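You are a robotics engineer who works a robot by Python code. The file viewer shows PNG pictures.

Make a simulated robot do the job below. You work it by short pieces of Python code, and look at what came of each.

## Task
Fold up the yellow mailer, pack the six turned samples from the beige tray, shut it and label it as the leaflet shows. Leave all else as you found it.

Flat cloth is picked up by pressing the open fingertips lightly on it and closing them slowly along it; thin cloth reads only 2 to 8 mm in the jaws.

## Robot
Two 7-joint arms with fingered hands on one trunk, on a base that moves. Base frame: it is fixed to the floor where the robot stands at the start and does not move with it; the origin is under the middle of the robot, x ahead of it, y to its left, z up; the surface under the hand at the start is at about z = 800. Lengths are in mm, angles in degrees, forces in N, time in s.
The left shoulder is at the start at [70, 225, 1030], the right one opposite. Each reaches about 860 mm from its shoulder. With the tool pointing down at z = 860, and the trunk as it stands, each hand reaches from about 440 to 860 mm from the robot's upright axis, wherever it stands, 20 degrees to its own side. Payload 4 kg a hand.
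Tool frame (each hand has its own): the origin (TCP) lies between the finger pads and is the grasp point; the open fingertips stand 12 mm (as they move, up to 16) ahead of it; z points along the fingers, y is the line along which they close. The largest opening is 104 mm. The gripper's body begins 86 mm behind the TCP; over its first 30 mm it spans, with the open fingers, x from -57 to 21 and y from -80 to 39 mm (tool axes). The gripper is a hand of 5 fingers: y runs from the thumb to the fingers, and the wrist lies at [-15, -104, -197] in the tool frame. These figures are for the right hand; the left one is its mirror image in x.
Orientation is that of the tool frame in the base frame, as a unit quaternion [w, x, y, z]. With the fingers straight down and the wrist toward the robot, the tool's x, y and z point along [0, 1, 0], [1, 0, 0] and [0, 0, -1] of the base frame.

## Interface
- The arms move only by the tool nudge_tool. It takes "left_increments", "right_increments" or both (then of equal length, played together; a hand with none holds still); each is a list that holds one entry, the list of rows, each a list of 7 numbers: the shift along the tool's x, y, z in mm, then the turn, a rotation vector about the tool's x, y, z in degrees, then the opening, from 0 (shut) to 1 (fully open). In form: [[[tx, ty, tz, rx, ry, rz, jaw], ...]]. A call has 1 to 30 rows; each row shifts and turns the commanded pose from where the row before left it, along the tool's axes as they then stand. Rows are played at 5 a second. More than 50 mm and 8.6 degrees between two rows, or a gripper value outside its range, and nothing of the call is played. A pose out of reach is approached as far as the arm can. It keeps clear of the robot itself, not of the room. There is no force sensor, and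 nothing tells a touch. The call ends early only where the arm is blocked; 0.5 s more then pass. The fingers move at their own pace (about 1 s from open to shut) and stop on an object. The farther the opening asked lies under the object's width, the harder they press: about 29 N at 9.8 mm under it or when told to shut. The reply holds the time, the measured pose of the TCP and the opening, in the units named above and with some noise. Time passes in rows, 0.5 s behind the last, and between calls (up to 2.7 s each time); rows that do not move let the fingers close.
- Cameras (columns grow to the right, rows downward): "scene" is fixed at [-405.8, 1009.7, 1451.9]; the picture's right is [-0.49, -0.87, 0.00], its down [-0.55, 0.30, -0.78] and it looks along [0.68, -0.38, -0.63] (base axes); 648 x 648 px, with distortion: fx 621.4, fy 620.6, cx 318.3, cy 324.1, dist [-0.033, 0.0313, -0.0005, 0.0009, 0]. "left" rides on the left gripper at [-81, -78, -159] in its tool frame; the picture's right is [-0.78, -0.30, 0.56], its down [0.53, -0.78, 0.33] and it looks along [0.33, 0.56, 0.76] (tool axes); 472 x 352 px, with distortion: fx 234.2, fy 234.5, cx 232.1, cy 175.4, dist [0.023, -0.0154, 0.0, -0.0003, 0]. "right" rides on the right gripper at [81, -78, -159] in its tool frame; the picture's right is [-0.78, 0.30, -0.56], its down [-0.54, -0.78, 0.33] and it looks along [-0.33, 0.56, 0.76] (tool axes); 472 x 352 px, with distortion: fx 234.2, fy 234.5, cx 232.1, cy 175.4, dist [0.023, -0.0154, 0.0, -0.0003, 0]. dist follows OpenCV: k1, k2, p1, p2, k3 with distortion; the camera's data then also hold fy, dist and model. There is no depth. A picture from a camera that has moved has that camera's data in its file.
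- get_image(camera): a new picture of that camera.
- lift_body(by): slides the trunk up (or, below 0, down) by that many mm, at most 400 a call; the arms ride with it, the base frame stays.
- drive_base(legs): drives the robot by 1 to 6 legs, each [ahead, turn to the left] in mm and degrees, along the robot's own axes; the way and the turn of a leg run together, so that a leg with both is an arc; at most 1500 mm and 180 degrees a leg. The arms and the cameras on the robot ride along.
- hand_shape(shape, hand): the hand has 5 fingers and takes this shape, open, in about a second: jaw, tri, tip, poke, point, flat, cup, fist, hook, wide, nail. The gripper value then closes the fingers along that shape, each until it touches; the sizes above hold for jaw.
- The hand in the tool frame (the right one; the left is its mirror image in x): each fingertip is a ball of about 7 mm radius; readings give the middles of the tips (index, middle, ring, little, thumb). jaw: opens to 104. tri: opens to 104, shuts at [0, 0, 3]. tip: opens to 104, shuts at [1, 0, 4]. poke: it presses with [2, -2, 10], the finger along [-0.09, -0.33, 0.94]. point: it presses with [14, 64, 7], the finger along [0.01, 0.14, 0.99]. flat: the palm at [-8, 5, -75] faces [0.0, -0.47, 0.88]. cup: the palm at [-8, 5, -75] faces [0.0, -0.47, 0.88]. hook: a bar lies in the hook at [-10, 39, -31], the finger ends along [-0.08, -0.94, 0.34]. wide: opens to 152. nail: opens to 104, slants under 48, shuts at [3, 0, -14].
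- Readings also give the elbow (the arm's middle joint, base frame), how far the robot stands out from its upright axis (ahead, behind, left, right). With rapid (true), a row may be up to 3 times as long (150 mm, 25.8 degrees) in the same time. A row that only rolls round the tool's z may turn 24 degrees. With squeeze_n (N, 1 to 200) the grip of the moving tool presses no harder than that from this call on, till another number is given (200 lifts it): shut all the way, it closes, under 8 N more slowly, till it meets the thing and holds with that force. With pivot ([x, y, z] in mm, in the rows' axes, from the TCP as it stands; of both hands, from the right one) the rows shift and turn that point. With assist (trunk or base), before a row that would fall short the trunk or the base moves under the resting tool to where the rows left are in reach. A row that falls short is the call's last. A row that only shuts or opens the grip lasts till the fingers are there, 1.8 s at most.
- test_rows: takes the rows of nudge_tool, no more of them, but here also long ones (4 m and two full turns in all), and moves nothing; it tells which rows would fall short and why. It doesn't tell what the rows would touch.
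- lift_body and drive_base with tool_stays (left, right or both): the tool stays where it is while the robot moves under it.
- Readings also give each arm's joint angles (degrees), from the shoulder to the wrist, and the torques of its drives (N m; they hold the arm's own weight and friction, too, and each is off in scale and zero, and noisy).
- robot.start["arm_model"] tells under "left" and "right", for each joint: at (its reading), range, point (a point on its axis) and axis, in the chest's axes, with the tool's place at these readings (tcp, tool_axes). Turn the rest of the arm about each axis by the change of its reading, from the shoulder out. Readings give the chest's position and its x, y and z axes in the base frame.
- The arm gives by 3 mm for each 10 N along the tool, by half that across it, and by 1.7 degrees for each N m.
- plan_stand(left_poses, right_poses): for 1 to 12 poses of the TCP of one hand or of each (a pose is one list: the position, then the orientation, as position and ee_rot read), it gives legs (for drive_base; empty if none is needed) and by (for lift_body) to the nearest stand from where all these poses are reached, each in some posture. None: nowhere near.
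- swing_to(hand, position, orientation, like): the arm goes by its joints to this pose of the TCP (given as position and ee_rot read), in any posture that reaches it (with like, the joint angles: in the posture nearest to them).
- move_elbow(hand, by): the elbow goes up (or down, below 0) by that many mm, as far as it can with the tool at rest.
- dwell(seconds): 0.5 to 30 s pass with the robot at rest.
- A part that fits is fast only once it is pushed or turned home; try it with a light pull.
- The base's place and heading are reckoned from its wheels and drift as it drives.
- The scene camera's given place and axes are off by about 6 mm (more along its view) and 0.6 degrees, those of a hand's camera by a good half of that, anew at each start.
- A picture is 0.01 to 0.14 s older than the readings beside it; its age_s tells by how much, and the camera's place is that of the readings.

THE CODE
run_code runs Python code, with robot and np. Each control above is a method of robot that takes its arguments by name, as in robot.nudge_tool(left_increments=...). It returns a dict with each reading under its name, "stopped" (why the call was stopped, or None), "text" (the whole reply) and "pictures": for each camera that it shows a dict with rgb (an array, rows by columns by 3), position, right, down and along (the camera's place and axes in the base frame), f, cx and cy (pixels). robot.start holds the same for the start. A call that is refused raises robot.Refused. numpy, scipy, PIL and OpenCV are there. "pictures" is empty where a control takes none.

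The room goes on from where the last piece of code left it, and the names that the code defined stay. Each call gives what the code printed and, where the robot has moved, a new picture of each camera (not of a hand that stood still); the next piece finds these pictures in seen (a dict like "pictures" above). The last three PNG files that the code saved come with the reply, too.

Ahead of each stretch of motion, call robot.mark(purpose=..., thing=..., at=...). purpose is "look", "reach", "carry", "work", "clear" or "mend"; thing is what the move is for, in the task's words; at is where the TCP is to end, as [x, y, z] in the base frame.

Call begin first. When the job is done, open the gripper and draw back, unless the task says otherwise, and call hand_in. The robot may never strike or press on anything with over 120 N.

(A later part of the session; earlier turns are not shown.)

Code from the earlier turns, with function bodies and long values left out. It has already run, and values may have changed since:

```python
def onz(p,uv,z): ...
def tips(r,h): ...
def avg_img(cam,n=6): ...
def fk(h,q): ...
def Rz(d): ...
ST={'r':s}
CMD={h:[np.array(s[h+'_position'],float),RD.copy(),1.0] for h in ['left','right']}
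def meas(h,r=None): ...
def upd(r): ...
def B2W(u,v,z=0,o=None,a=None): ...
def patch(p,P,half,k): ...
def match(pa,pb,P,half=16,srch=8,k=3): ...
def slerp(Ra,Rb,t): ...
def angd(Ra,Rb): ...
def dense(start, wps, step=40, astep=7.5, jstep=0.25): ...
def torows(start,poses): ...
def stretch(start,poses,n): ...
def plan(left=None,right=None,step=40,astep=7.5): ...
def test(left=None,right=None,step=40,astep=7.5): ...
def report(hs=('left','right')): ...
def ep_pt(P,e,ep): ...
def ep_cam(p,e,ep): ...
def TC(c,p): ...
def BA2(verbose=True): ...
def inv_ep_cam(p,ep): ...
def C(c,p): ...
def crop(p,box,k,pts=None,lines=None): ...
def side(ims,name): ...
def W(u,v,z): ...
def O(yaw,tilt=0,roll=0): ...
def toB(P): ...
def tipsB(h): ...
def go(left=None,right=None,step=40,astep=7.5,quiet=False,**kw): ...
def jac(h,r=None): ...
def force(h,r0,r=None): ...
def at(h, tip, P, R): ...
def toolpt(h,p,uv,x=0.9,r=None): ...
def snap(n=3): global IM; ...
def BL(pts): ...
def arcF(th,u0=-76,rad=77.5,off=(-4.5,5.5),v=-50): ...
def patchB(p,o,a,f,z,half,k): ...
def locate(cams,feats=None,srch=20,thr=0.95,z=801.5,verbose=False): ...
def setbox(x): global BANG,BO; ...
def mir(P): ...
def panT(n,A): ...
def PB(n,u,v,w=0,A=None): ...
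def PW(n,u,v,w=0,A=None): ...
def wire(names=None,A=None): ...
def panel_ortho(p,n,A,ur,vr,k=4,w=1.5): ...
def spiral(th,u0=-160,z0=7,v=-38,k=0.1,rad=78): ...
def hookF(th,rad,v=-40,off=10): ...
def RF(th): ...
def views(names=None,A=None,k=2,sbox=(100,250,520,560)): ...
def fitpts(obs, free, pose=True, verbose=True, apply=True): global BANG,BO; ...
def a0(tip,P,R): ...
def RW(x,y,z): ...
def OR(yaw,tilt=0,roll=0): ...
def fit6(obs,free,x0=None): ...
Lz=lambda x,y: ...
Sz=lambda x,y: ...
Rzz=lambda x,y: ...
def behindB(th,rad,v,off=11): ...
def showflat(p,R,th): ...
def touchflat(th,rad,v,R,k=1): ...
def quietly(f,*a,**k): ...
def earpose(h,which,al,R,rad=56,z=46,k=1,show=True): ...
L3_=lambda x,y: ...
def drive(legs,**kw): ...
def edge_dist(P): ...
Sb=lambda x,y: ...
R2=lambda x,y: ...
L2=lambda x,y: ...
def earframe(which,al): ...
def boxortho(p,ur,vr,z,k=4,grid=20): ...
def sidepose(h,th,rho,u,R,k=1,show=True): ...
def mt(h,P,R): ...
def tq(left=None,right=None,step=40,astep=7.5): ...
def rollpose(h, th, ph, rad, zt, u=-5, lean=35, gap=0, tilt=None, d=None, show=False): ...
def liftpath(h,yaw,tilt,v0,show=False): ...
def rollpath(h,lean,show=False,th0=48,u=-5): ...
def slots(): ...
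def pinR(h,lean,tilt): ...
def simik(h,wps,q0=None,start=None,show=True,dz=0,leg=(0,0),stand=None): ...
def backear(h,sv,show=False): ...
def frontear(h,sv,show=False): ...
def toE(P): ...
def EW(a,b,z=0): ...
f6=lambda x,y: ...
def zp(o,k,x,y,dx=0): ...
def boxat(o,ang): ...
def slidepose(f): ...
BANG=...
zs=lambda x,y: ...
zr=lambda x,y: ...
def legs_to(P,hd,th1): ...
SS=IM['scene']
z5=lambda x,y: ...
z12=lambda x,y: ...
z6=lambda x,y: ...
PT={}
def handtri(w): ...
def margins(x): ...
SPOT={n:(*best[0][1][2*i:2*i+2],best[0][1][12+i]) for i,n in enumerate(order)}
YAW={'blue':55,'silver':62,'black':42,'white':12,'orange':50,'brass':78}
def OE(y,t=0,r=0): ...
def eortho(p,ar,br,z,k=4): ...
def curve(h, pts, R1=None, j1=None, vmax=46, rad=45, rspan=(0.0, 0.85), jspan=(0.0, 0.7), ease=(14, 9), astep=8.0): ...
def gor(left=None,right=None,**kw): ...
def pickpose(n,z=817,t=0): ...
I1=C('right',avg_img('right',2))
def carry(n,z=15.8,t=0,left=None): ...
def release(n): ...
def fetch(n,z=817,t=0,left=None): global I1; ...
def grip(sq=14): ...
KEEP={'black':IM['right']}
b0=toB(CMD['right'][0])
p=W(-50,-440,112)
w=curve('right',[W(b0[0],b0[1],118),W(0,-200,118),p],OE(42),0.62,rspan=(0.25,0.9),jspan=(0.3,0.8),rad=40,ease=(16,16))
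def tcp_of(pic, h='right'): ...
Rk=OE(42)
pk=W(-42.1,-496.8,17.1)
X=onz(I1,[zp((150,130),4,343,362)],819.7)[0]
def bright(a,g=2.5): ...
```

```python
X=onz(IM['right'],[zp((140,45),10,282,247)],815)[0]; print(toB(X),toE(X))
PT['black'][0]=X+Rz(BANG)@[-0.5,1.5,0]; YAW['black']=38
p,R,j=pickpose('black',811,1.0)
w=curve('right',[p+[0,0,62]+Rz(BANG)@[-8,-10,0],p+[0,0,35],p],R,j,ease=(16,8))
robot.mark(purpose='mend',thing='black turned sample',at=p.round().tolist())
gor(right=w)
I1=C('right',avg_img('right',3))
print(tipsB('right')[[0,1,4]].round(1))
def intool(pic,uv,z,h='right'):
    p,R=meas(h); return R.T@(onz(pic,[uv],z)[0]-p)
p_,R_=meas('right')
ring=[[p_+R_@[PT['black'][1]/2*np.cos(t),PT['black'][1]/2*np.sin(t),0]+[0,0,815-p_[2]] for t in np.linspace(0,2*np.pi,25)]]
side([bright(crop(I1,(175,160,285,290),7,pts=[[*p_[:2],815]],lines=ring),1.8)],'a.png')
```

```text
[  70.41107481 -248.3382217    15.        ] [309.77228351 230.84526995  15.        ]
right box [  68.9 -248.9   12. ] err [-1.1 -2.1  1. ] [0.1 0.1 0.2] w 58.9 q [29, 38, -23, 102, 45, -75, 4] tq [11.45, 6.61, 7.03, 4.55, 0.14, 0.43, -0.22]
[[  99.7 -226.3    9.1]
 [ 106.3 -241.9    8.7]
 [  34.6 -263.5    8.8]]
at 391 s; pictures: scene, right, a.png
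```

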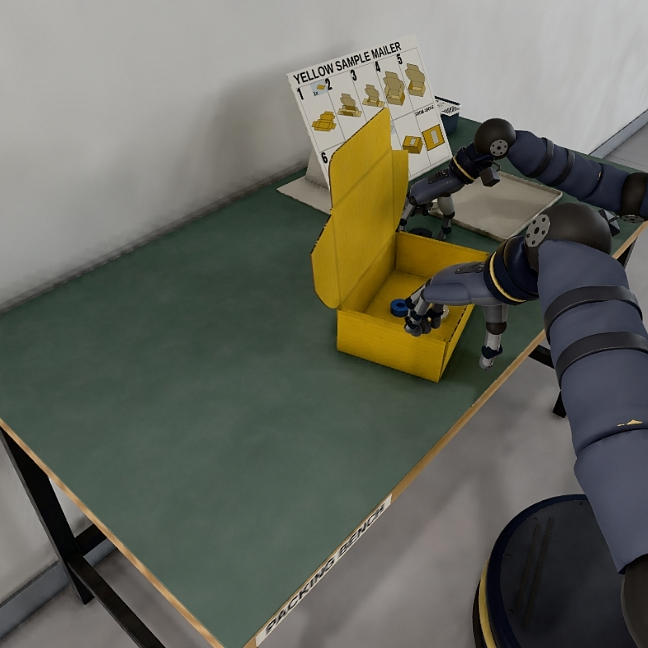

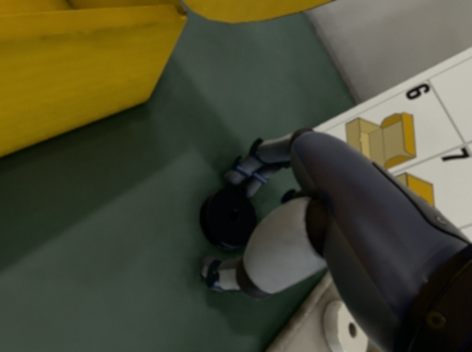

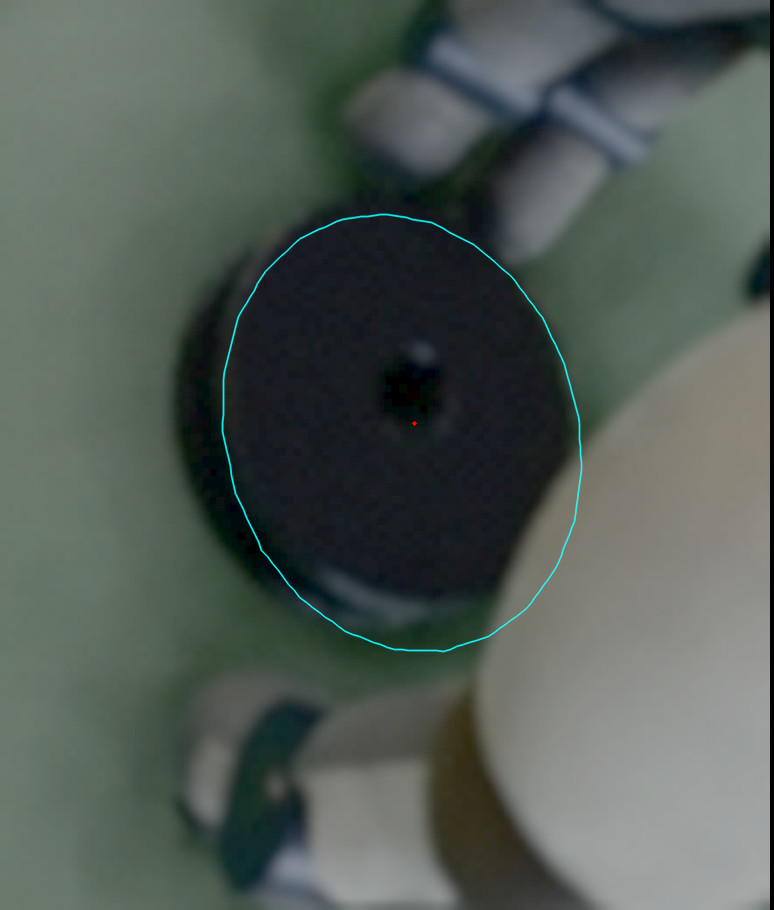

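```python
print(intool(I1,zp((175,160),7,413,386),815).round(1), ST['r']['right_fingertips'])
T=tips(ST['r'],'right')[[0,1,4]]
side([bright(crop(I1,(175,140,285,300),6,pts=T),1.8)],'a.png')
```

```text
[ 1.5  3.9 -2.9] [[8.6, 37.2, 3.5], [-8.3, 37.1, 3.9], [-24.7, -7.3, -56.1], [-37.1, -8.2, -60.1], [0.1, -37.3, 2.6]]
at 391 s; pictures: a.png
```

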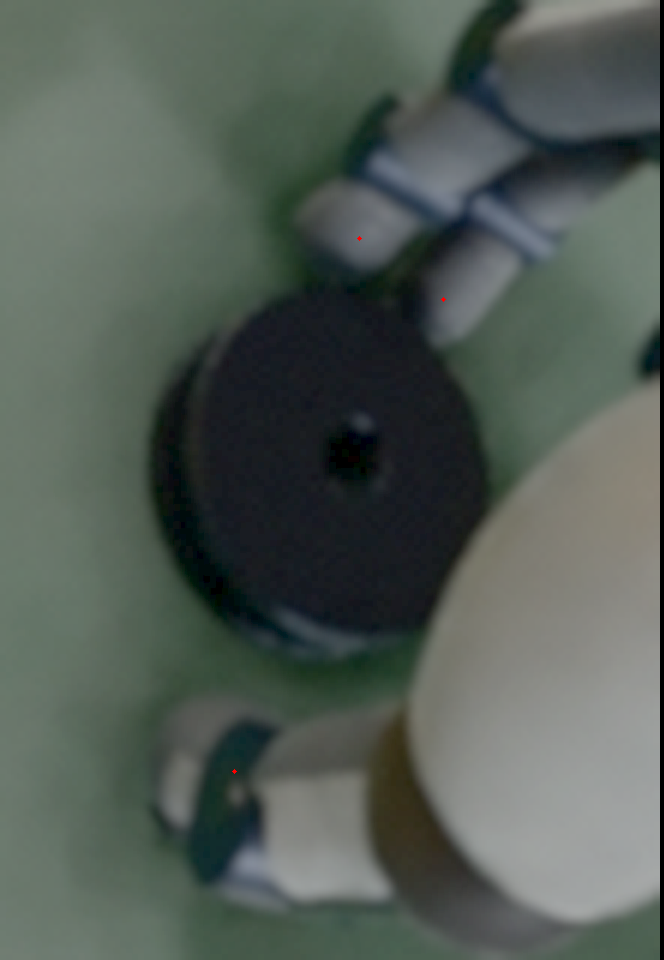

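```python
p,R,j=CMD['right']
go(right=[(p+R@[1.3,3.0,0.5],None,0.5),(None,None,0.0)],squeeze_n=8)
print(ST['r']['right_fingertips'])
I1=C('right',avg_img('right',2))
side([bright(crop(I1,(175,140,285,300),6,pts=[[*meas('right')[0][:2],815]]),1.8)],'a.png')
```

```text
right box [  70.9 -244.5   11.5] err [-1.3  0.   0.9] [0.1 0.3 0.2] w 41.1 q [30, 37, -23, 101, 45, -75, 4] tq [11.59, 5.42, 6.5, 3.88, 0.03, 0.6, -0.23]
[[9.6, 28.1, 4.2], [-8.8, 29.1, 3.2], [-25.2, -6.8, -62.9], [-36.2, -7.3, -67.8], [0.7, -27.1, 2.8]]
at 392 s; pictures: scene, right, a.png
```

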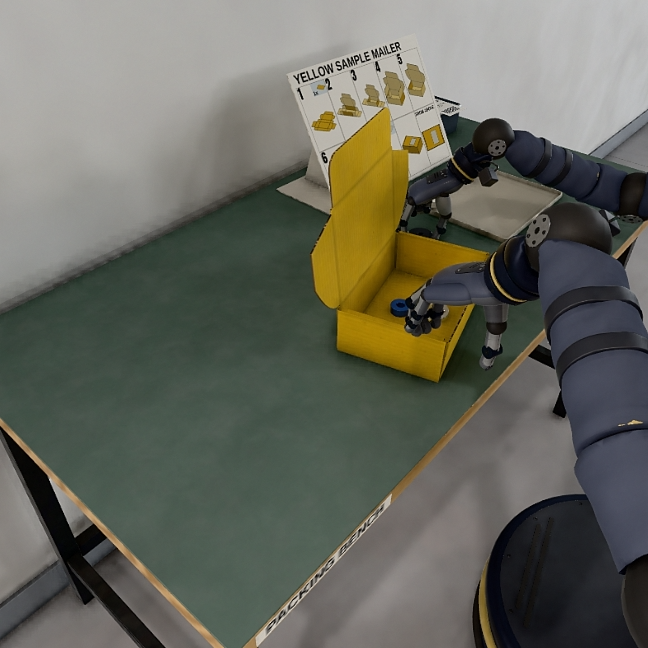

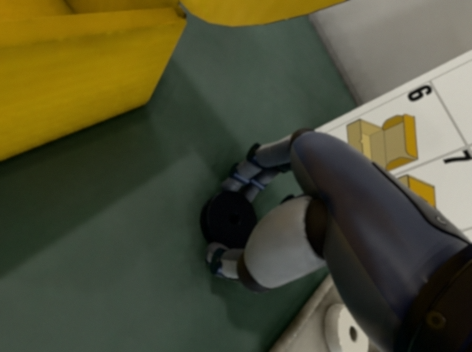

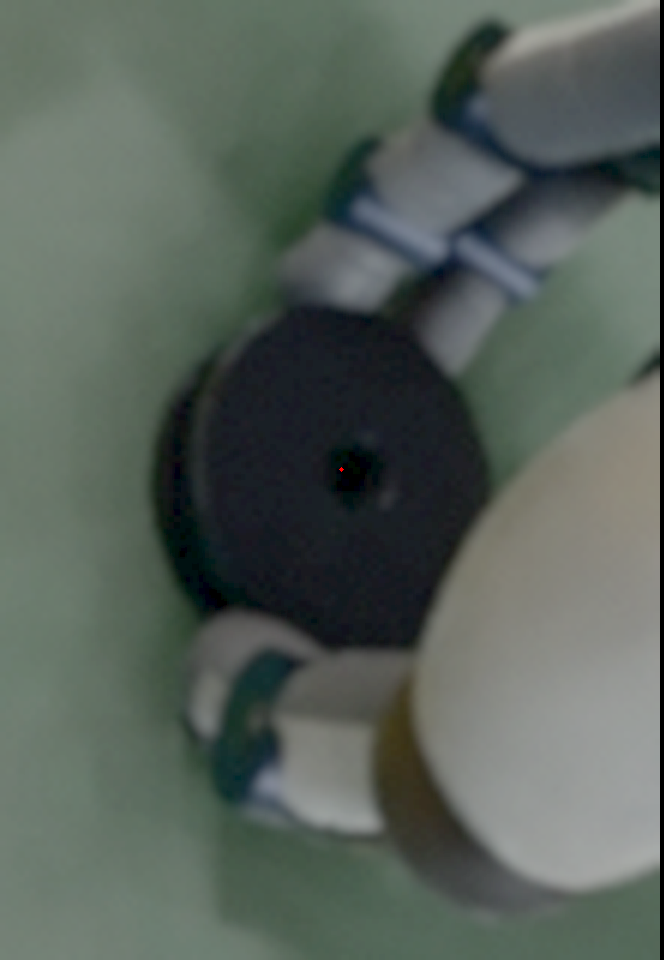

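```python
def gripstate():
    T=np.array(ST['r']['right_fingertips']); return ST['r']['right_gripper_width'],round(T[1,1]-T[0,1],1)
def carry2(n,z,t=0,low=32):
    u,v,y=SPOT[n]; p=CMD['right'][0]; g0=gripstate(); R1=O(y,t)
    robot.mark(purpose='carry',thing=n+' turned sample',at=W(u,v,z).round().tolist())
    w=curve('right',[np.r_[p[:2],800+low+6],W(10,-225,low+8)],slerp(CMD['right'][1],R1,0.75),rspan=(0.15,1.0),rad=25,ease=(10,16),vmax=40)
    gor(right=w,quiet=True); g1=gripstate(); print('grip',g0,'->',g1)
    if abs(g1[0]-g0[0])>1.6 or abs(g1[1])>3.2: return False
    w=curve('right',[W(10,-205,110),W(u,v,114),W(u,v,z)],R1,rspan=(0.0,0.65),rad=34,ease=(18,9),vmax=40)
    Bx=np.array([toB(q[0]) for q in w]); print(len(w),'rows; lowest over the wall',Bx[(Bx[:,1]>-168)&(Bx[:,1]<-85),2].min().round())
    gor(right=w); g2=gripstate(); print('grip',g2); return abs(g2[0]-g0[0])<3
ok=carry2('black',14.2,1.0); print(ok)
snap(1)
side([crop(IM['right'],(60,60,360,330),2.5),crop(IM['left'],(200,0,472,220),3)],'a.png')
```

```text
grip (41.1, np.float64(1.0)) -> (40.2, np.float64(1.8))
10 rows; lowest over the wall 112.0
right box [ 20.5 -62.2  15.9] err [-0.2 -1.3  1.7] [-0.2 -0.3 -0.1] w 39.9 q [36, 24, -40, 108, 38, -79, 9] tq [12.08, 1.41, 6.36, 5.07, 0.04, 0.68, -0.13]
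grip (39.9, np.float64(1.8))
True
at 396 s; pictures: scene, right, a.png
```

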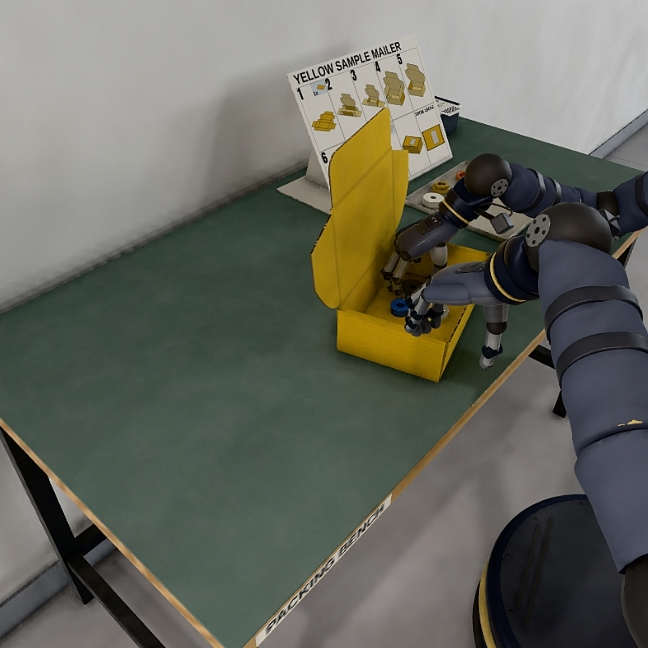

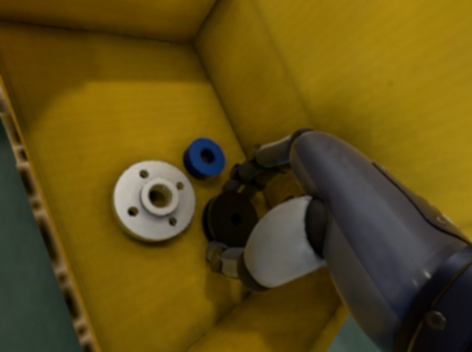

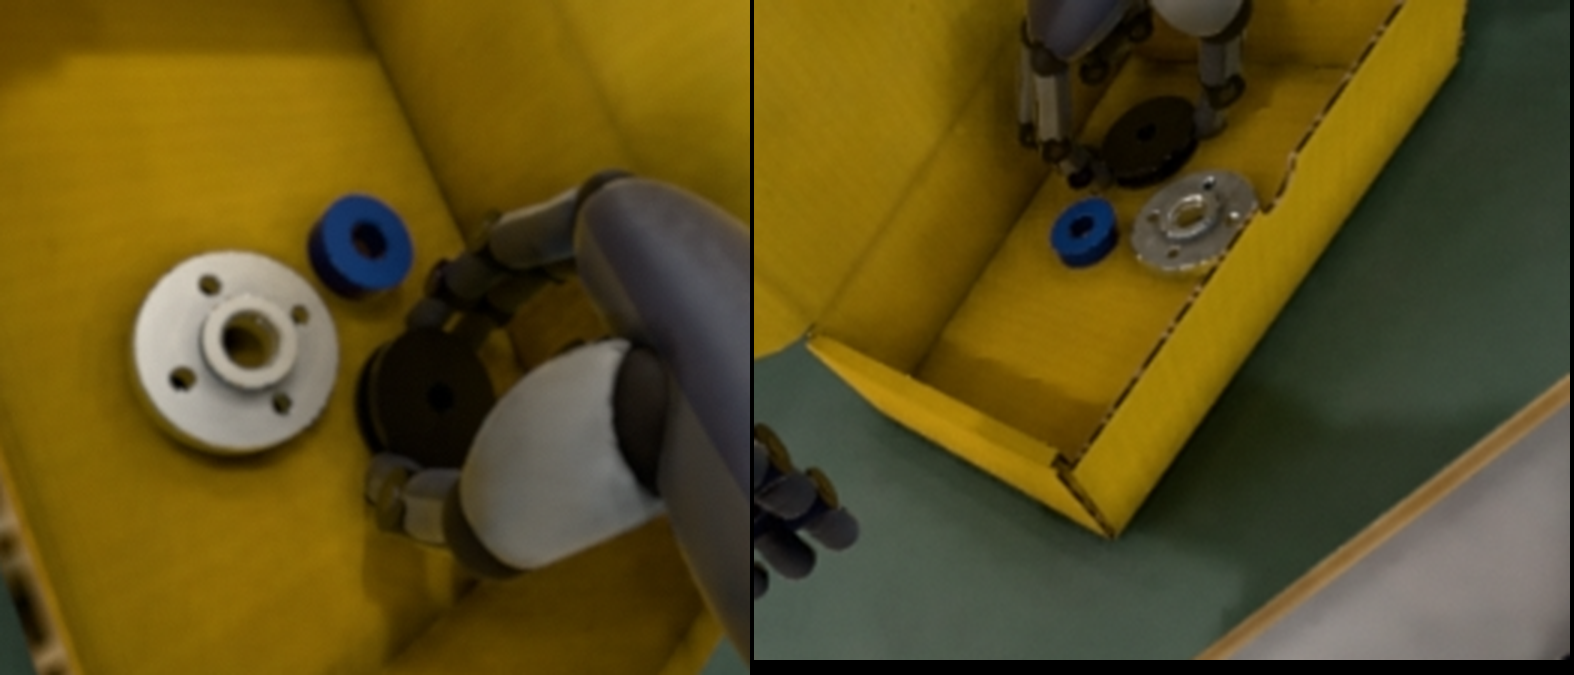

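```python
release('black')
PT['white'][0]=PT['white'][0]+OE(YAW['white'])@[-1.5,1.0,0]
fetch('white',815.5,1.0)
def showgrip(n,k=7):
    global I1
    I1=C('right',avg_img('right',3)); p_,R_=meas('right'); z=PT[n][0][2]
    ring=[[p_+R_@[PT[n][1]/2*np.cos(t),PT[n][1]/2*np.sin(t),0]+[0,0,z-p_[2]] for t in np.linspace(0,2*np.pi,25)]]
    side([bright(crop(I1,(175,160,285,290),k,pts=[[*p_[:2],z]],lines=ring),1.4)],'a.png'); print(ST['r']['right_fingertips'])
showgrip('white'); KEEP['white']=I1
```

```text
15 rows; lowest over the wall 118.0
right box [  96.  -397.4   16.8] err [ 0.7 -1.2  1.3] [-0.   0.1  0. ] w 55.4 q [28, 44, -14, 92, 39, -73, 15] tq [11.12, 8.62, 6.85, 3.99, -0.03, 0.63, -0.26]
[[7.9, 34.8, 3.8], [-8.8, 33.8, 2.9], [-24.5, -7.1, -55.1], [-35.7, -7.4, -62.0], [-0.6, -35.9, 3.4]]
at 401 s; pictures: scene, right, a.png
```

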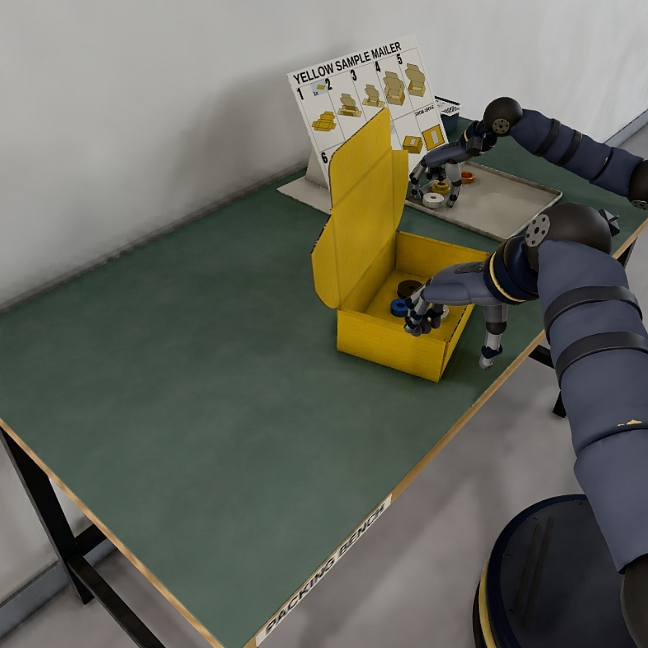

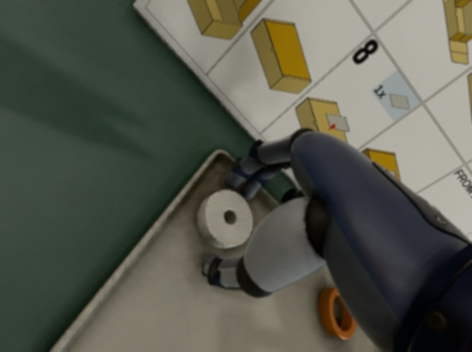

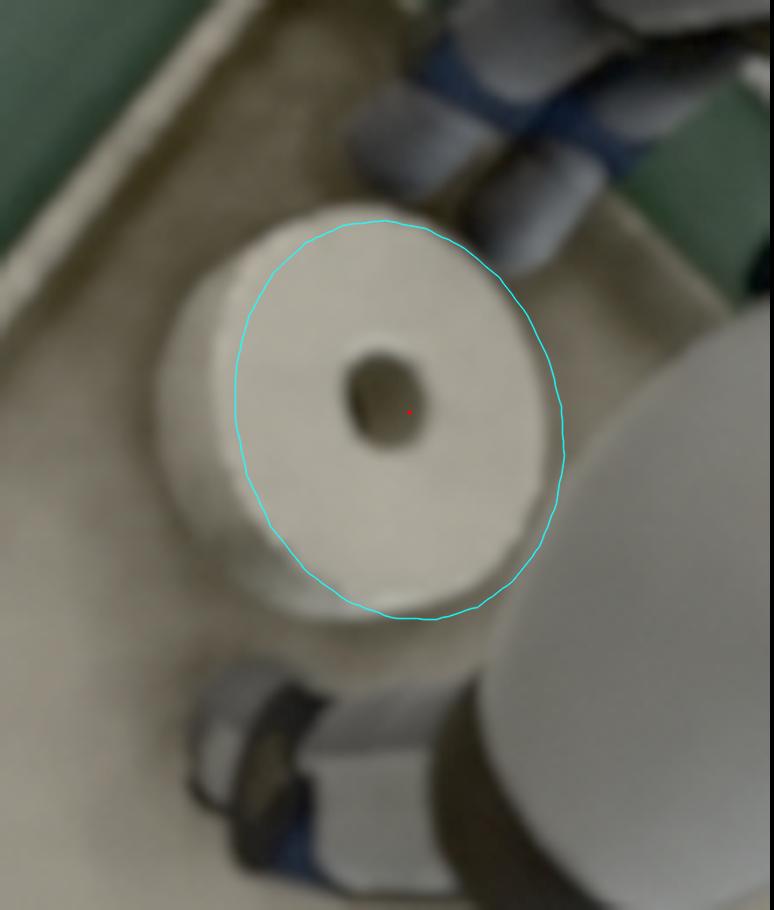

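```python
o=intool(I1,zp((175,160),7,386,401),818.8); print(o.round(1))
def closeon(o,n,sq=8):
    p,R,j=CMD['right']; go(right=[(p+R@[o[0]-0.6,np.clip(o[1]-0.8,-3,3),0.3],None,(PT[n][1]+4)/104),(None,None,0.0)],squeeze_n=sq); print(ST['r']['right_fingertips'])
closeon(o,'white')
I1=C('right',avg_img('right',1))
ok=carry2('white',13.8,1.0,low=36); print(ok)
snap(1)
side([bright(crop(I1,(175,160,285,290),5,),1.3),crop(IM['right'],(60,60,360,330),2.4),crop(IM['left'],(250,0,472,220),2.9)],'a.png')
```

```text
[ 3.2 -0.3 -2. ]
right box [  94.7 -395.5   16.2] err [ 0.3 -1.9  1. ] [0.1 0.1 0.1] w 38.3 q [28, 44, -14, 93, 38, -73, 15] tq [10.86, 8.68, 6.63, 4.16, -0.01, 0.31, -0.21]
[[9.1, 26.5, 4.1], [-7.5, 28.5, 3.9], [-25.2, -5.8, -63.0], [-36.3, -6.8, -68.9], [-0.7, -24.9, 2.5]]
grip (38.3, np.float64(2.0)) -> (38.4, np.float64(1.0))
13 rows; lowest over the wall 111.0
right box [22.1 43.1 14.9] err [ 0.3 -0.7  1.1] [-0.2  0.  -0.4] w 37.9 q [44, 12, -52, 99, 33, -78, 17] tq [12.98, -1.98, 5.87, 4.04, 0.1, 0.49, -0.21]
grip (37.9, np.float64(0.5))
True
at 408 s; pictures: scene, right, a.png
```

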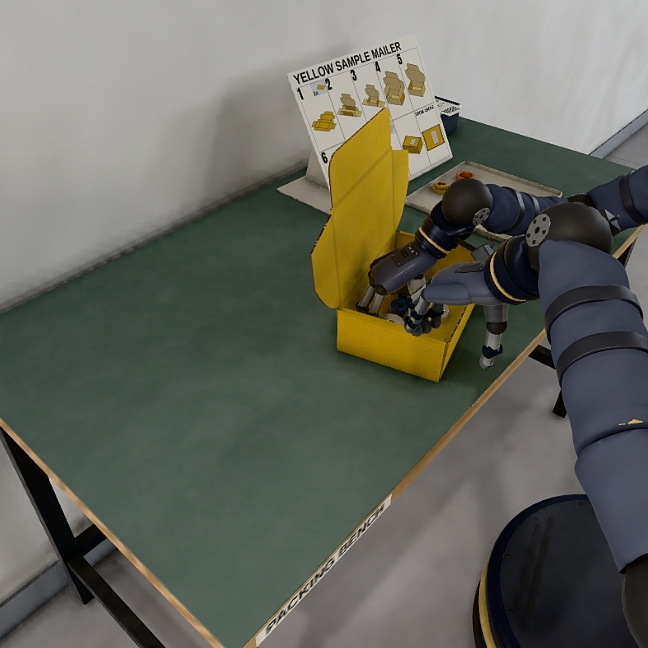

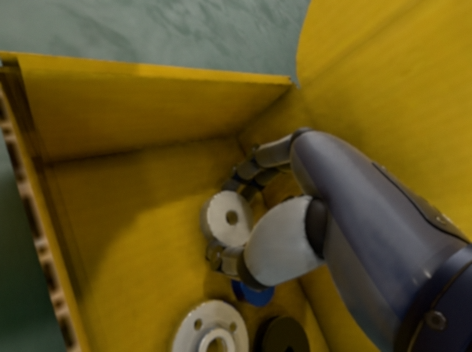

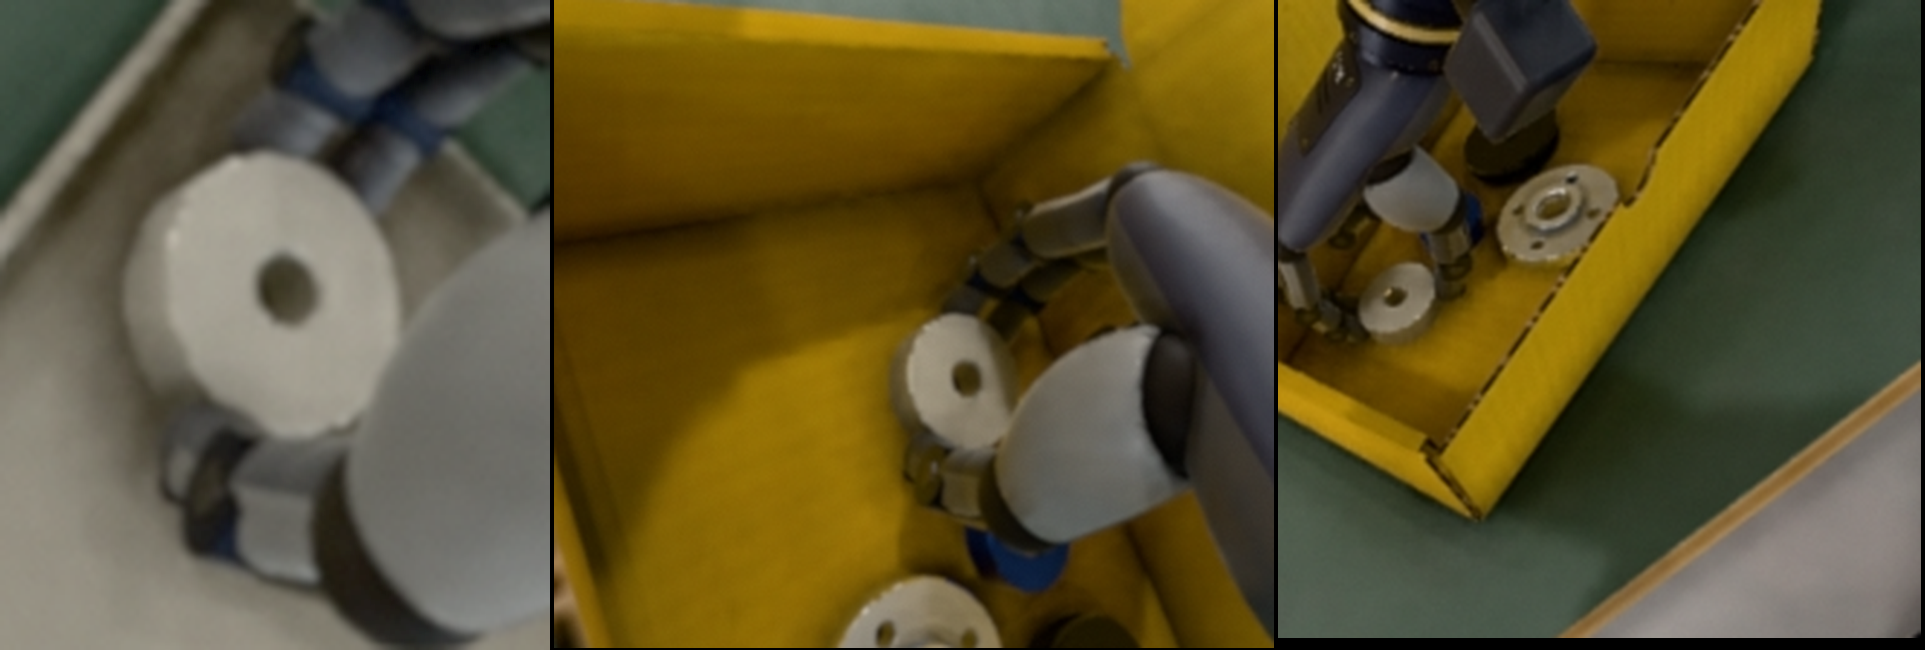

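```python
release('white')
for n in ('orange','brass'): PT[n][0]=PT[n][0]+Rz(BANG)@[2,0.3,0]
fetch('orange',815.3,1.0); showgrip('orange'); KEEP['orange']=I1
```

```text
20 rows; lowest over the wall 118.0
right box [  64.  -539.    17.4] err [-0.4 -1.7  2.1] [-0.1  0.  -0.1] w 53.5 q [37, 54, -11, 58, 80, -76, -56] tq [11.47, 12.36, 7.16, 4.68, 0.8, 0.35, -0.14]
[[9.3, 33.4, 4.2], [-7.5, 33.6, 4.2], [-24.9, -6.7, -54.9], [-36.7, -7.9, -61.8], [0.5, -35.2, 3.5]]
at 414 s; pictures: scene, right, a.png
```

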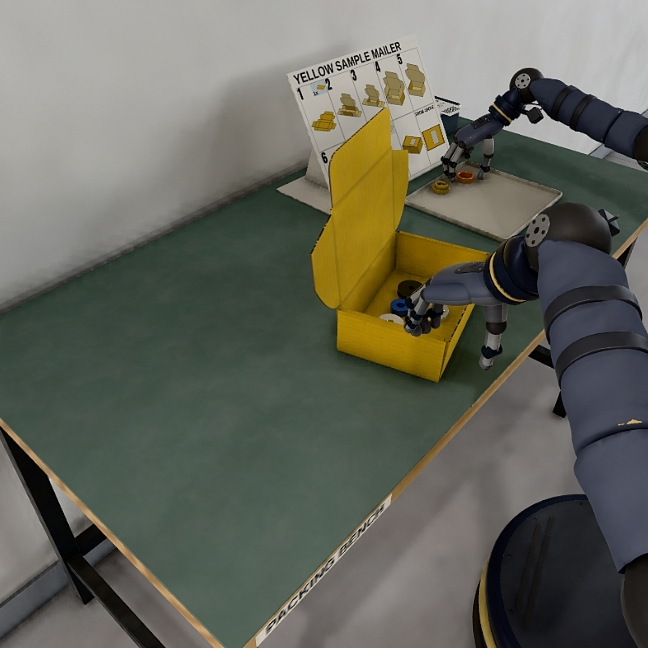

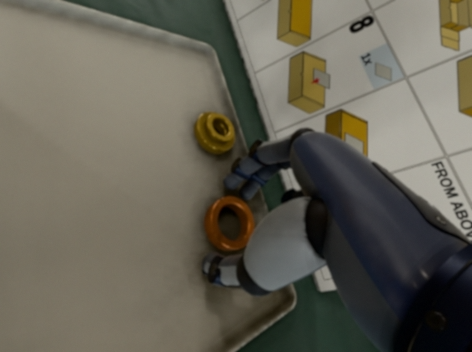

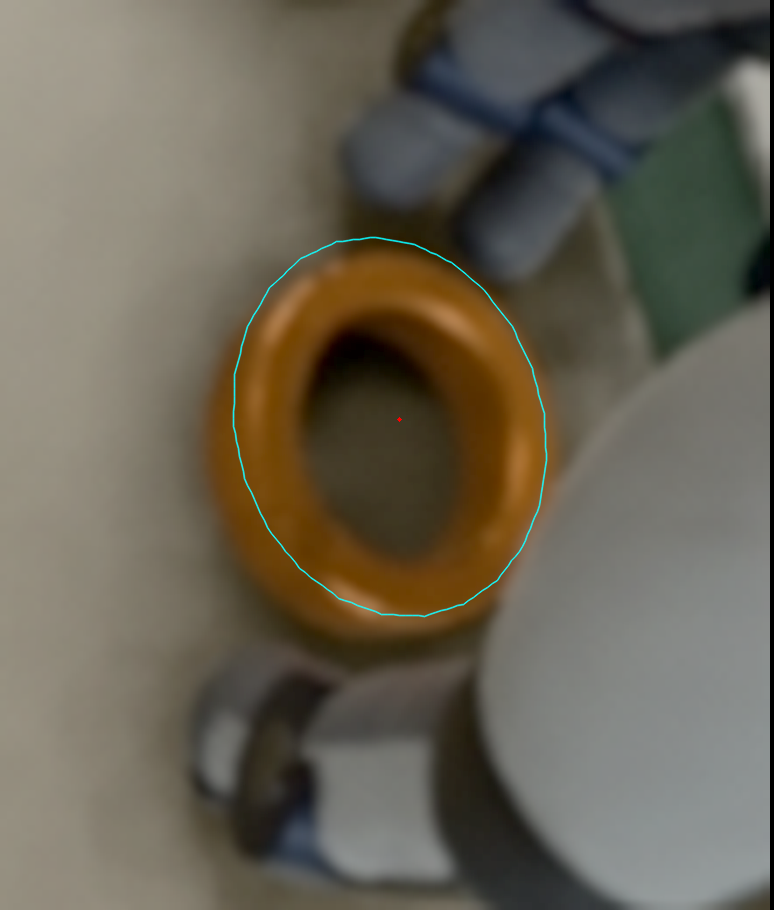

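```python
o=intool(I1,zp((175,160),7,411,422),816.4); print(o.round(1))
Xb=onz(I1,[(221.5,124.5)],820.9)[0]; print('brass by this picture',toB(Xb),'was',toB(PT['brass'][0]))
side([crop(I1,(185,100,245,160),10,pts=[Xb])],'b.png')
p,R,j=CMD['right']; go(right=[(p+R@[o[0]-0.6,0,1.8],None,(PT['orange'][1]+4)/104),(None,None,0.0)],squeeze_n=8); print(ST['r']['right_fingertips'])
I1=C('right',avg_img('right',1))
ok=carry2('orange',13.6,1.0,low=40); print(ok)
snap(1)
side([bright(crop(I1,(175,160,285,290),5,),1.3),crop(IM['right'],(60,60,360,330),2.4),crop(IM['left'],(250,0,472,220),2.9)],'a.png')
```

```text
[-1.6  0.5  1. ]
brass by this picture [  99.50285874 -463.22024774   20.9       ] was [  99.85052316 -461.24807901   20.86764355]
right box [  64.  -539.8   15.4] err [-1.7 -0.7  1.9] [-0.2  0.1 -0.1] w 39.2 q [38, 54, -11, 57, 80, -76, -56] tq [10.73, 11.02, 6.66, 4.41, 0.74, 0.34, -0.2]
[[9.1, 24.8, 3.0], [-9.1, 27.0, 2.9], [-24.8, -7.0, -63.2], [-37.3, -6.6, -68.0], [0.6, -24.6, 2.5]]
grip (39.2, np.float64(2.2)) -> (37.5, np.float64(2.2))
False
at 418 s; pictures: scene, right, b.png, a.png
```

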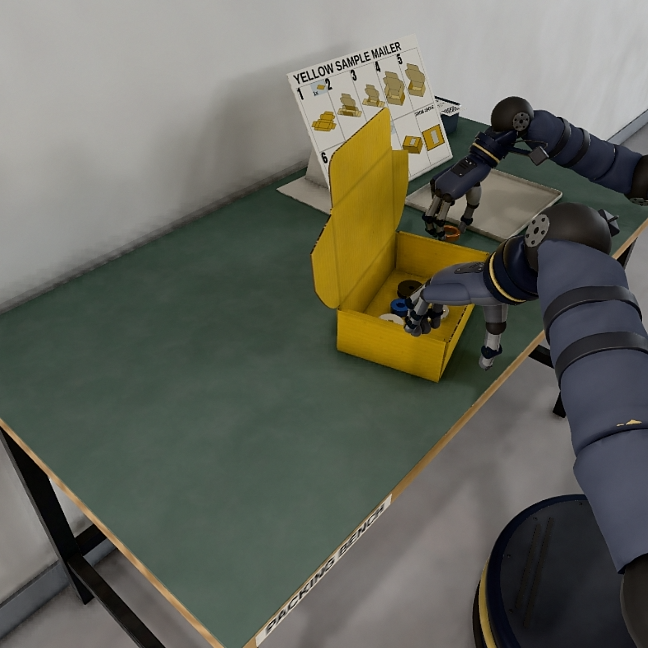

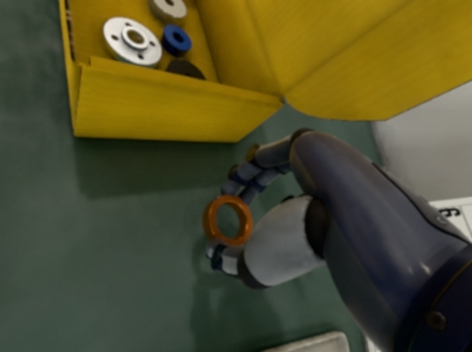

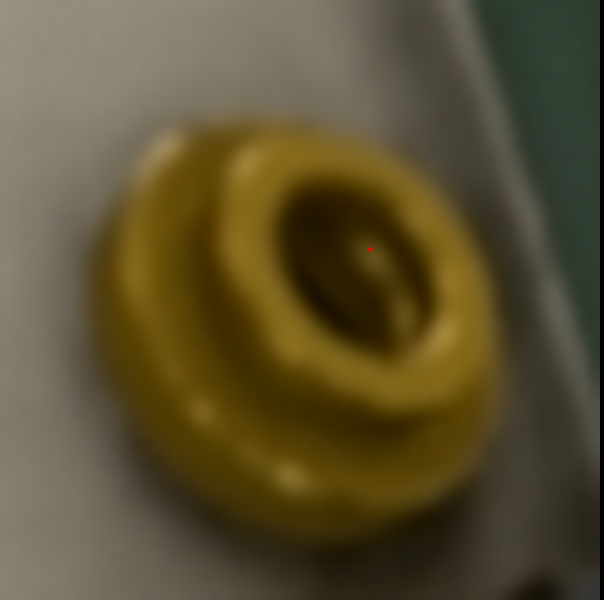

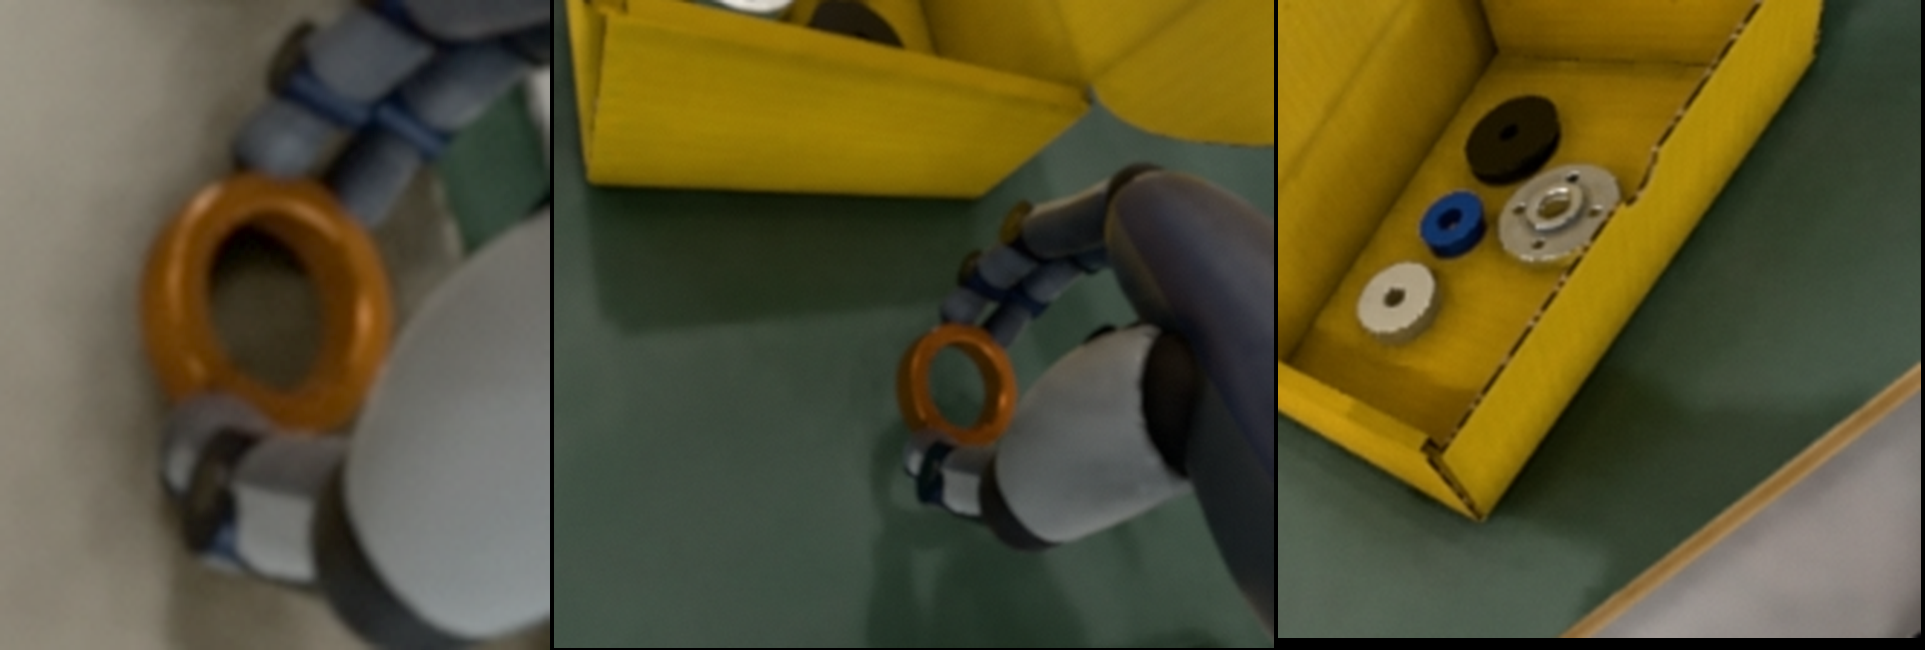

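```python
I2=C('right',avg_img('right',3))
side([bright(crop(I1,(185,170,275,280),7),1.3),bright(crop(I2,(185,170,275,280),7),1.3)],'a.png')
```

```text
at 418 s; pictures: a.png
```

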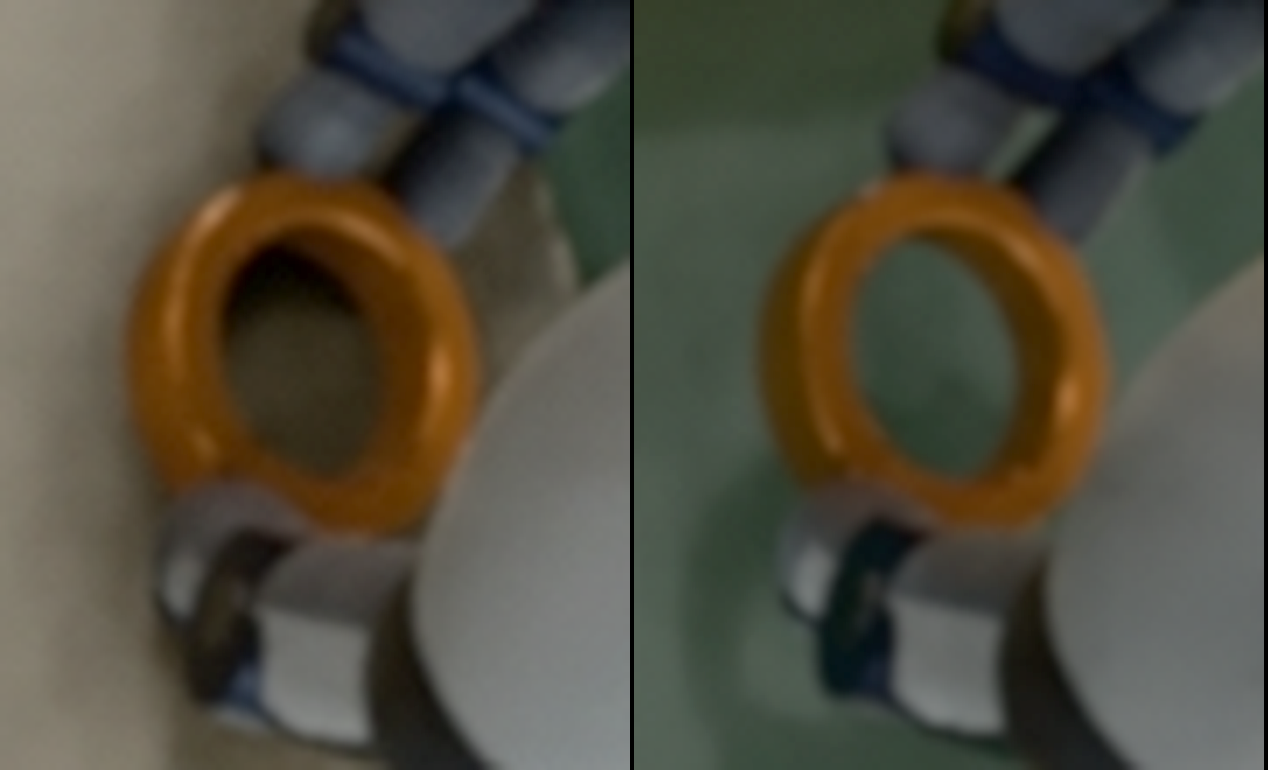

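```python
u,v,y=SPOT['orange']
w=curve('right',[W(5,-205,110),W(u,v,114),W(u,v,12.6)],O(y,1.0),rspan=(0.0,0.65),rad=34,ease=(14,9),vmax=40)
robot.mark(purpose='carry',thing='orange turned sample',at=w[-1][0].round().tolist())
gor(right=w); g=gripstate(); print(g); I2=C('right',avg_img('right',1))
if abs(g[0]-37.5)<2.5:
    release('orange')
    Xb=onz(KEEP['orange'],[zp((185,100),10,357,268)],820.9)[0]; PT['brass'][0]=Xb+Rz(BANG)@[0.5,1.3,0]; print(toB(Xb))
    fetch('brass',814,1.0); showgrip('brass'); KEEP['brass']=I1
side([crop(I2,(60,60,360,330),2.4)],'b.png')
```

```text
right box [-36.1  40.8  14.8] err [-0.2  0.3  2.2] [ 0.2 -0.2 -0.2] w 36.7 q [40, 16, -52, 108, 42, -78, 5] tq [10.57, 0.16, 5.27, 2.97, 0.06, 0.07, -0.3]
(36.7, np.float64(1.7))
[  97.0541496  -464.56280689   20.9       ]
19 rows; lowest over the wall 118.0
right box [  99.2 -464.6   17.1] err [ 1.7 -1.4  3.1] [ 0.2 -0.2 -0.2] w 51.5 q [54, 43, -22, 42, 80, -90, -81] tq [13.99, 6.46, 4.63, 3.95, 0.58, 0.14, -0.25]
[[9.8, 32.2, 3.9], [-9.2, 31.9, 4.4], [-24.6, -6.0, -54.5], [-36.4, -7.9, -61.1], [-0.4, -34.2, 3.5]]
at 427 s; pictures: scene, right, a.png, b.png
```

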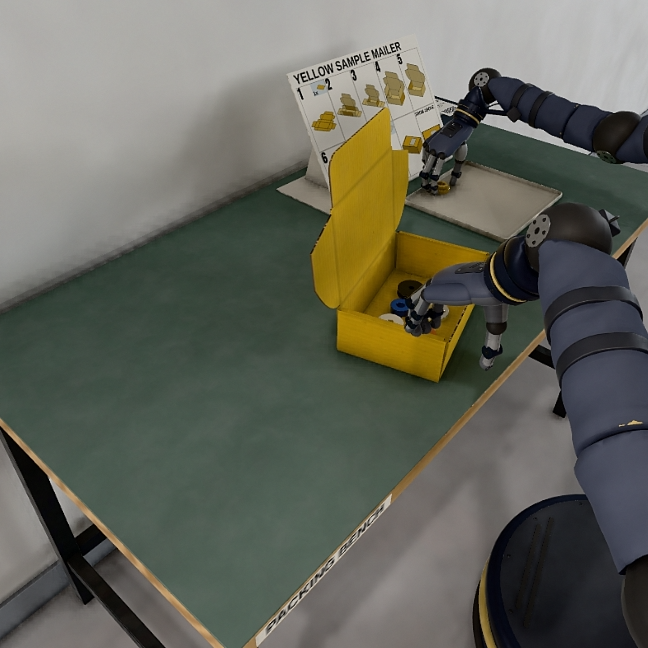

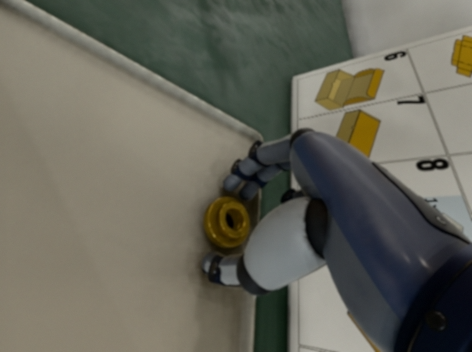

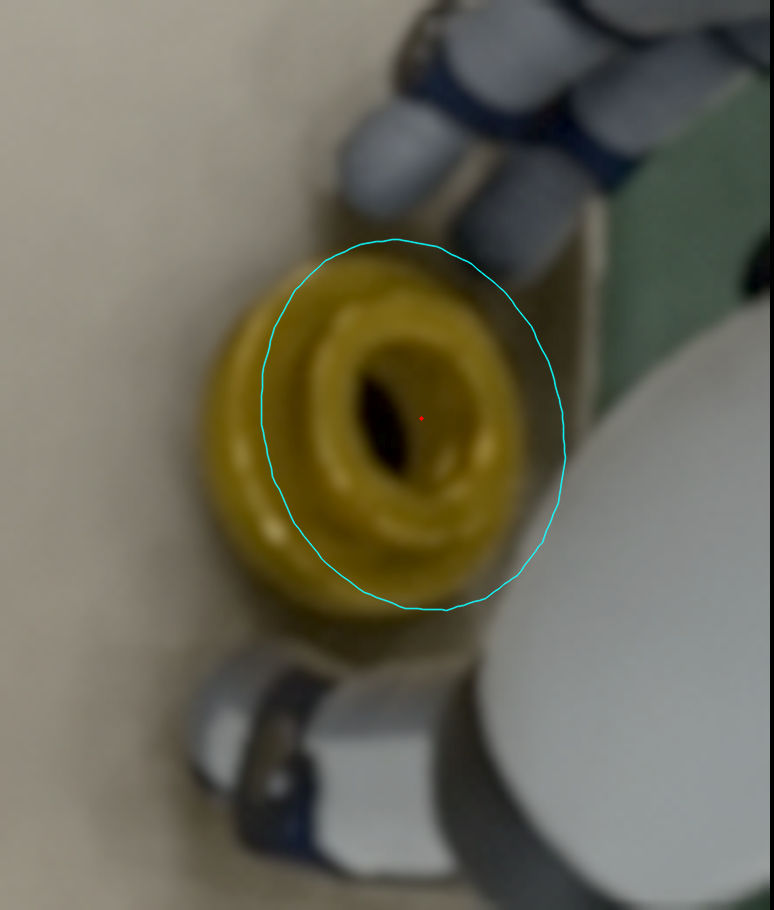

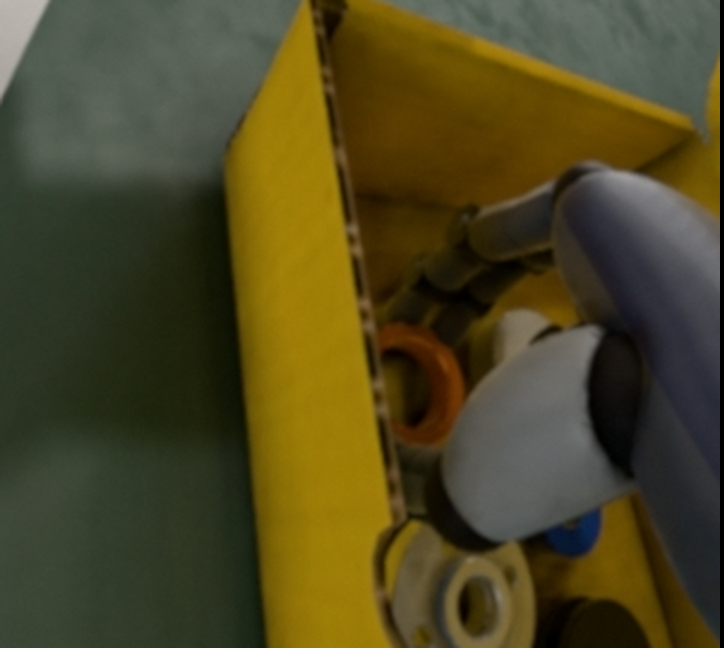

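```python
def shake(h,psi,pitch=0):
    # handshake: tool z horizontal, psi deg inward from +u; y points outward; pitch>0 points the fingers down
    sv=-1 if h=='right' else 1; a=np.radians(psi); b=np.radians(pitch)
    y=np.array([np.sin(a),sv*np.cos(a),0]); z=np.array([np.cos(a)*np.cos(b),-sv*np.sin(a)*np.cos(b),-np.sin(b)])
    return Rz(BANG)@np.c_[np.cross(y,z),y,z]
Rw=shake('left',42,0); pw=W(-10,300,195)
Rs=shake('left',35,-8); ps=W(70,5,196)
wl=curve('left',[W(-70,290,185),pw],Rw,0.0,rspan=(0.05,1.0),ease=(16,16))
print(len(wl),tq(left=wl,step=49.5,astep=8.5))
simik('left',wl[3::4]+[wl[-1],(W(20,150,196),Rs,None),(ps,Rs,None)])
print(tq(left=wl+[(W(20,150,196),Rs,None),(ps,Rs,None)],step=49.5,astep=8.5))
```

```text
15 (15, ['left hand would fall short: row 13, 14, 15 (row 13: joint 3, 7 at its end (1 is at the shoulder); short by 4.0 mm and 3.0 degrees; another posture of the arm reaches the last pose; with assist the robot looks for a place from which the rows are in reach)'])
tcp [-99.0, 239.0, 170.0] e 0.0 q [55, 97, -56, 142, 72, -38, 51] elb [-449.0, 549.0, 347.0] wr [-219.0, 341.0, 329.0] sw 248
tcp [-73.0, 276.0, 181.0] e 0.0 q [68, 106, -83, 137, 45, -10, 89] elb [-499.0, 543.0, 353.0] wr [-236.0, 396.0, 275.0] sw 271
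tcp [-32.0, 296.0, 191.0] e 9.8 q [132, 113, -146, 134, 2, -15, 137] elb [-512.0, 528.0, 232.0] wr [-231.0, 395.0, 222.0] sw 288
tcp [-10.0, 300.0, 195.0] e 163.2 q [143, 119, -146, 139, -31, -31, 171] elb [-511.0, 515.0, 195.0] wr [-238.0, 381.0, 257.0] sw 264
tcp [20.0, 150.0, 196.0] e 0.0 q [-7, 7, -13, 132, -32, -33, 125] elb [-454.0, 254.0, -4.0] wr [-198.0, 175.0, 154.0] sw 296
tcp [70.0, 5.0, 196.0] e 0.0 q [5, -9, -30, 114, -59, -38, 137] elb [-389.0, 157.0, 3.0] wr [-148.0, 30.0, 154.0] sw 384
(23, ['left hand would fall short: row 13, 14, 15, 16, 17, 18, 19, 20, 21, 22, 23 (row 13: joint 3, 7 at its end (1 is at the shoulder); short by 4.0 mm and 3.0 degrees; another posture of the arm reaches the last pose; with assist the robot looks for a place from which the rows are in reach)'])
at 427 s; pictures: scene
```

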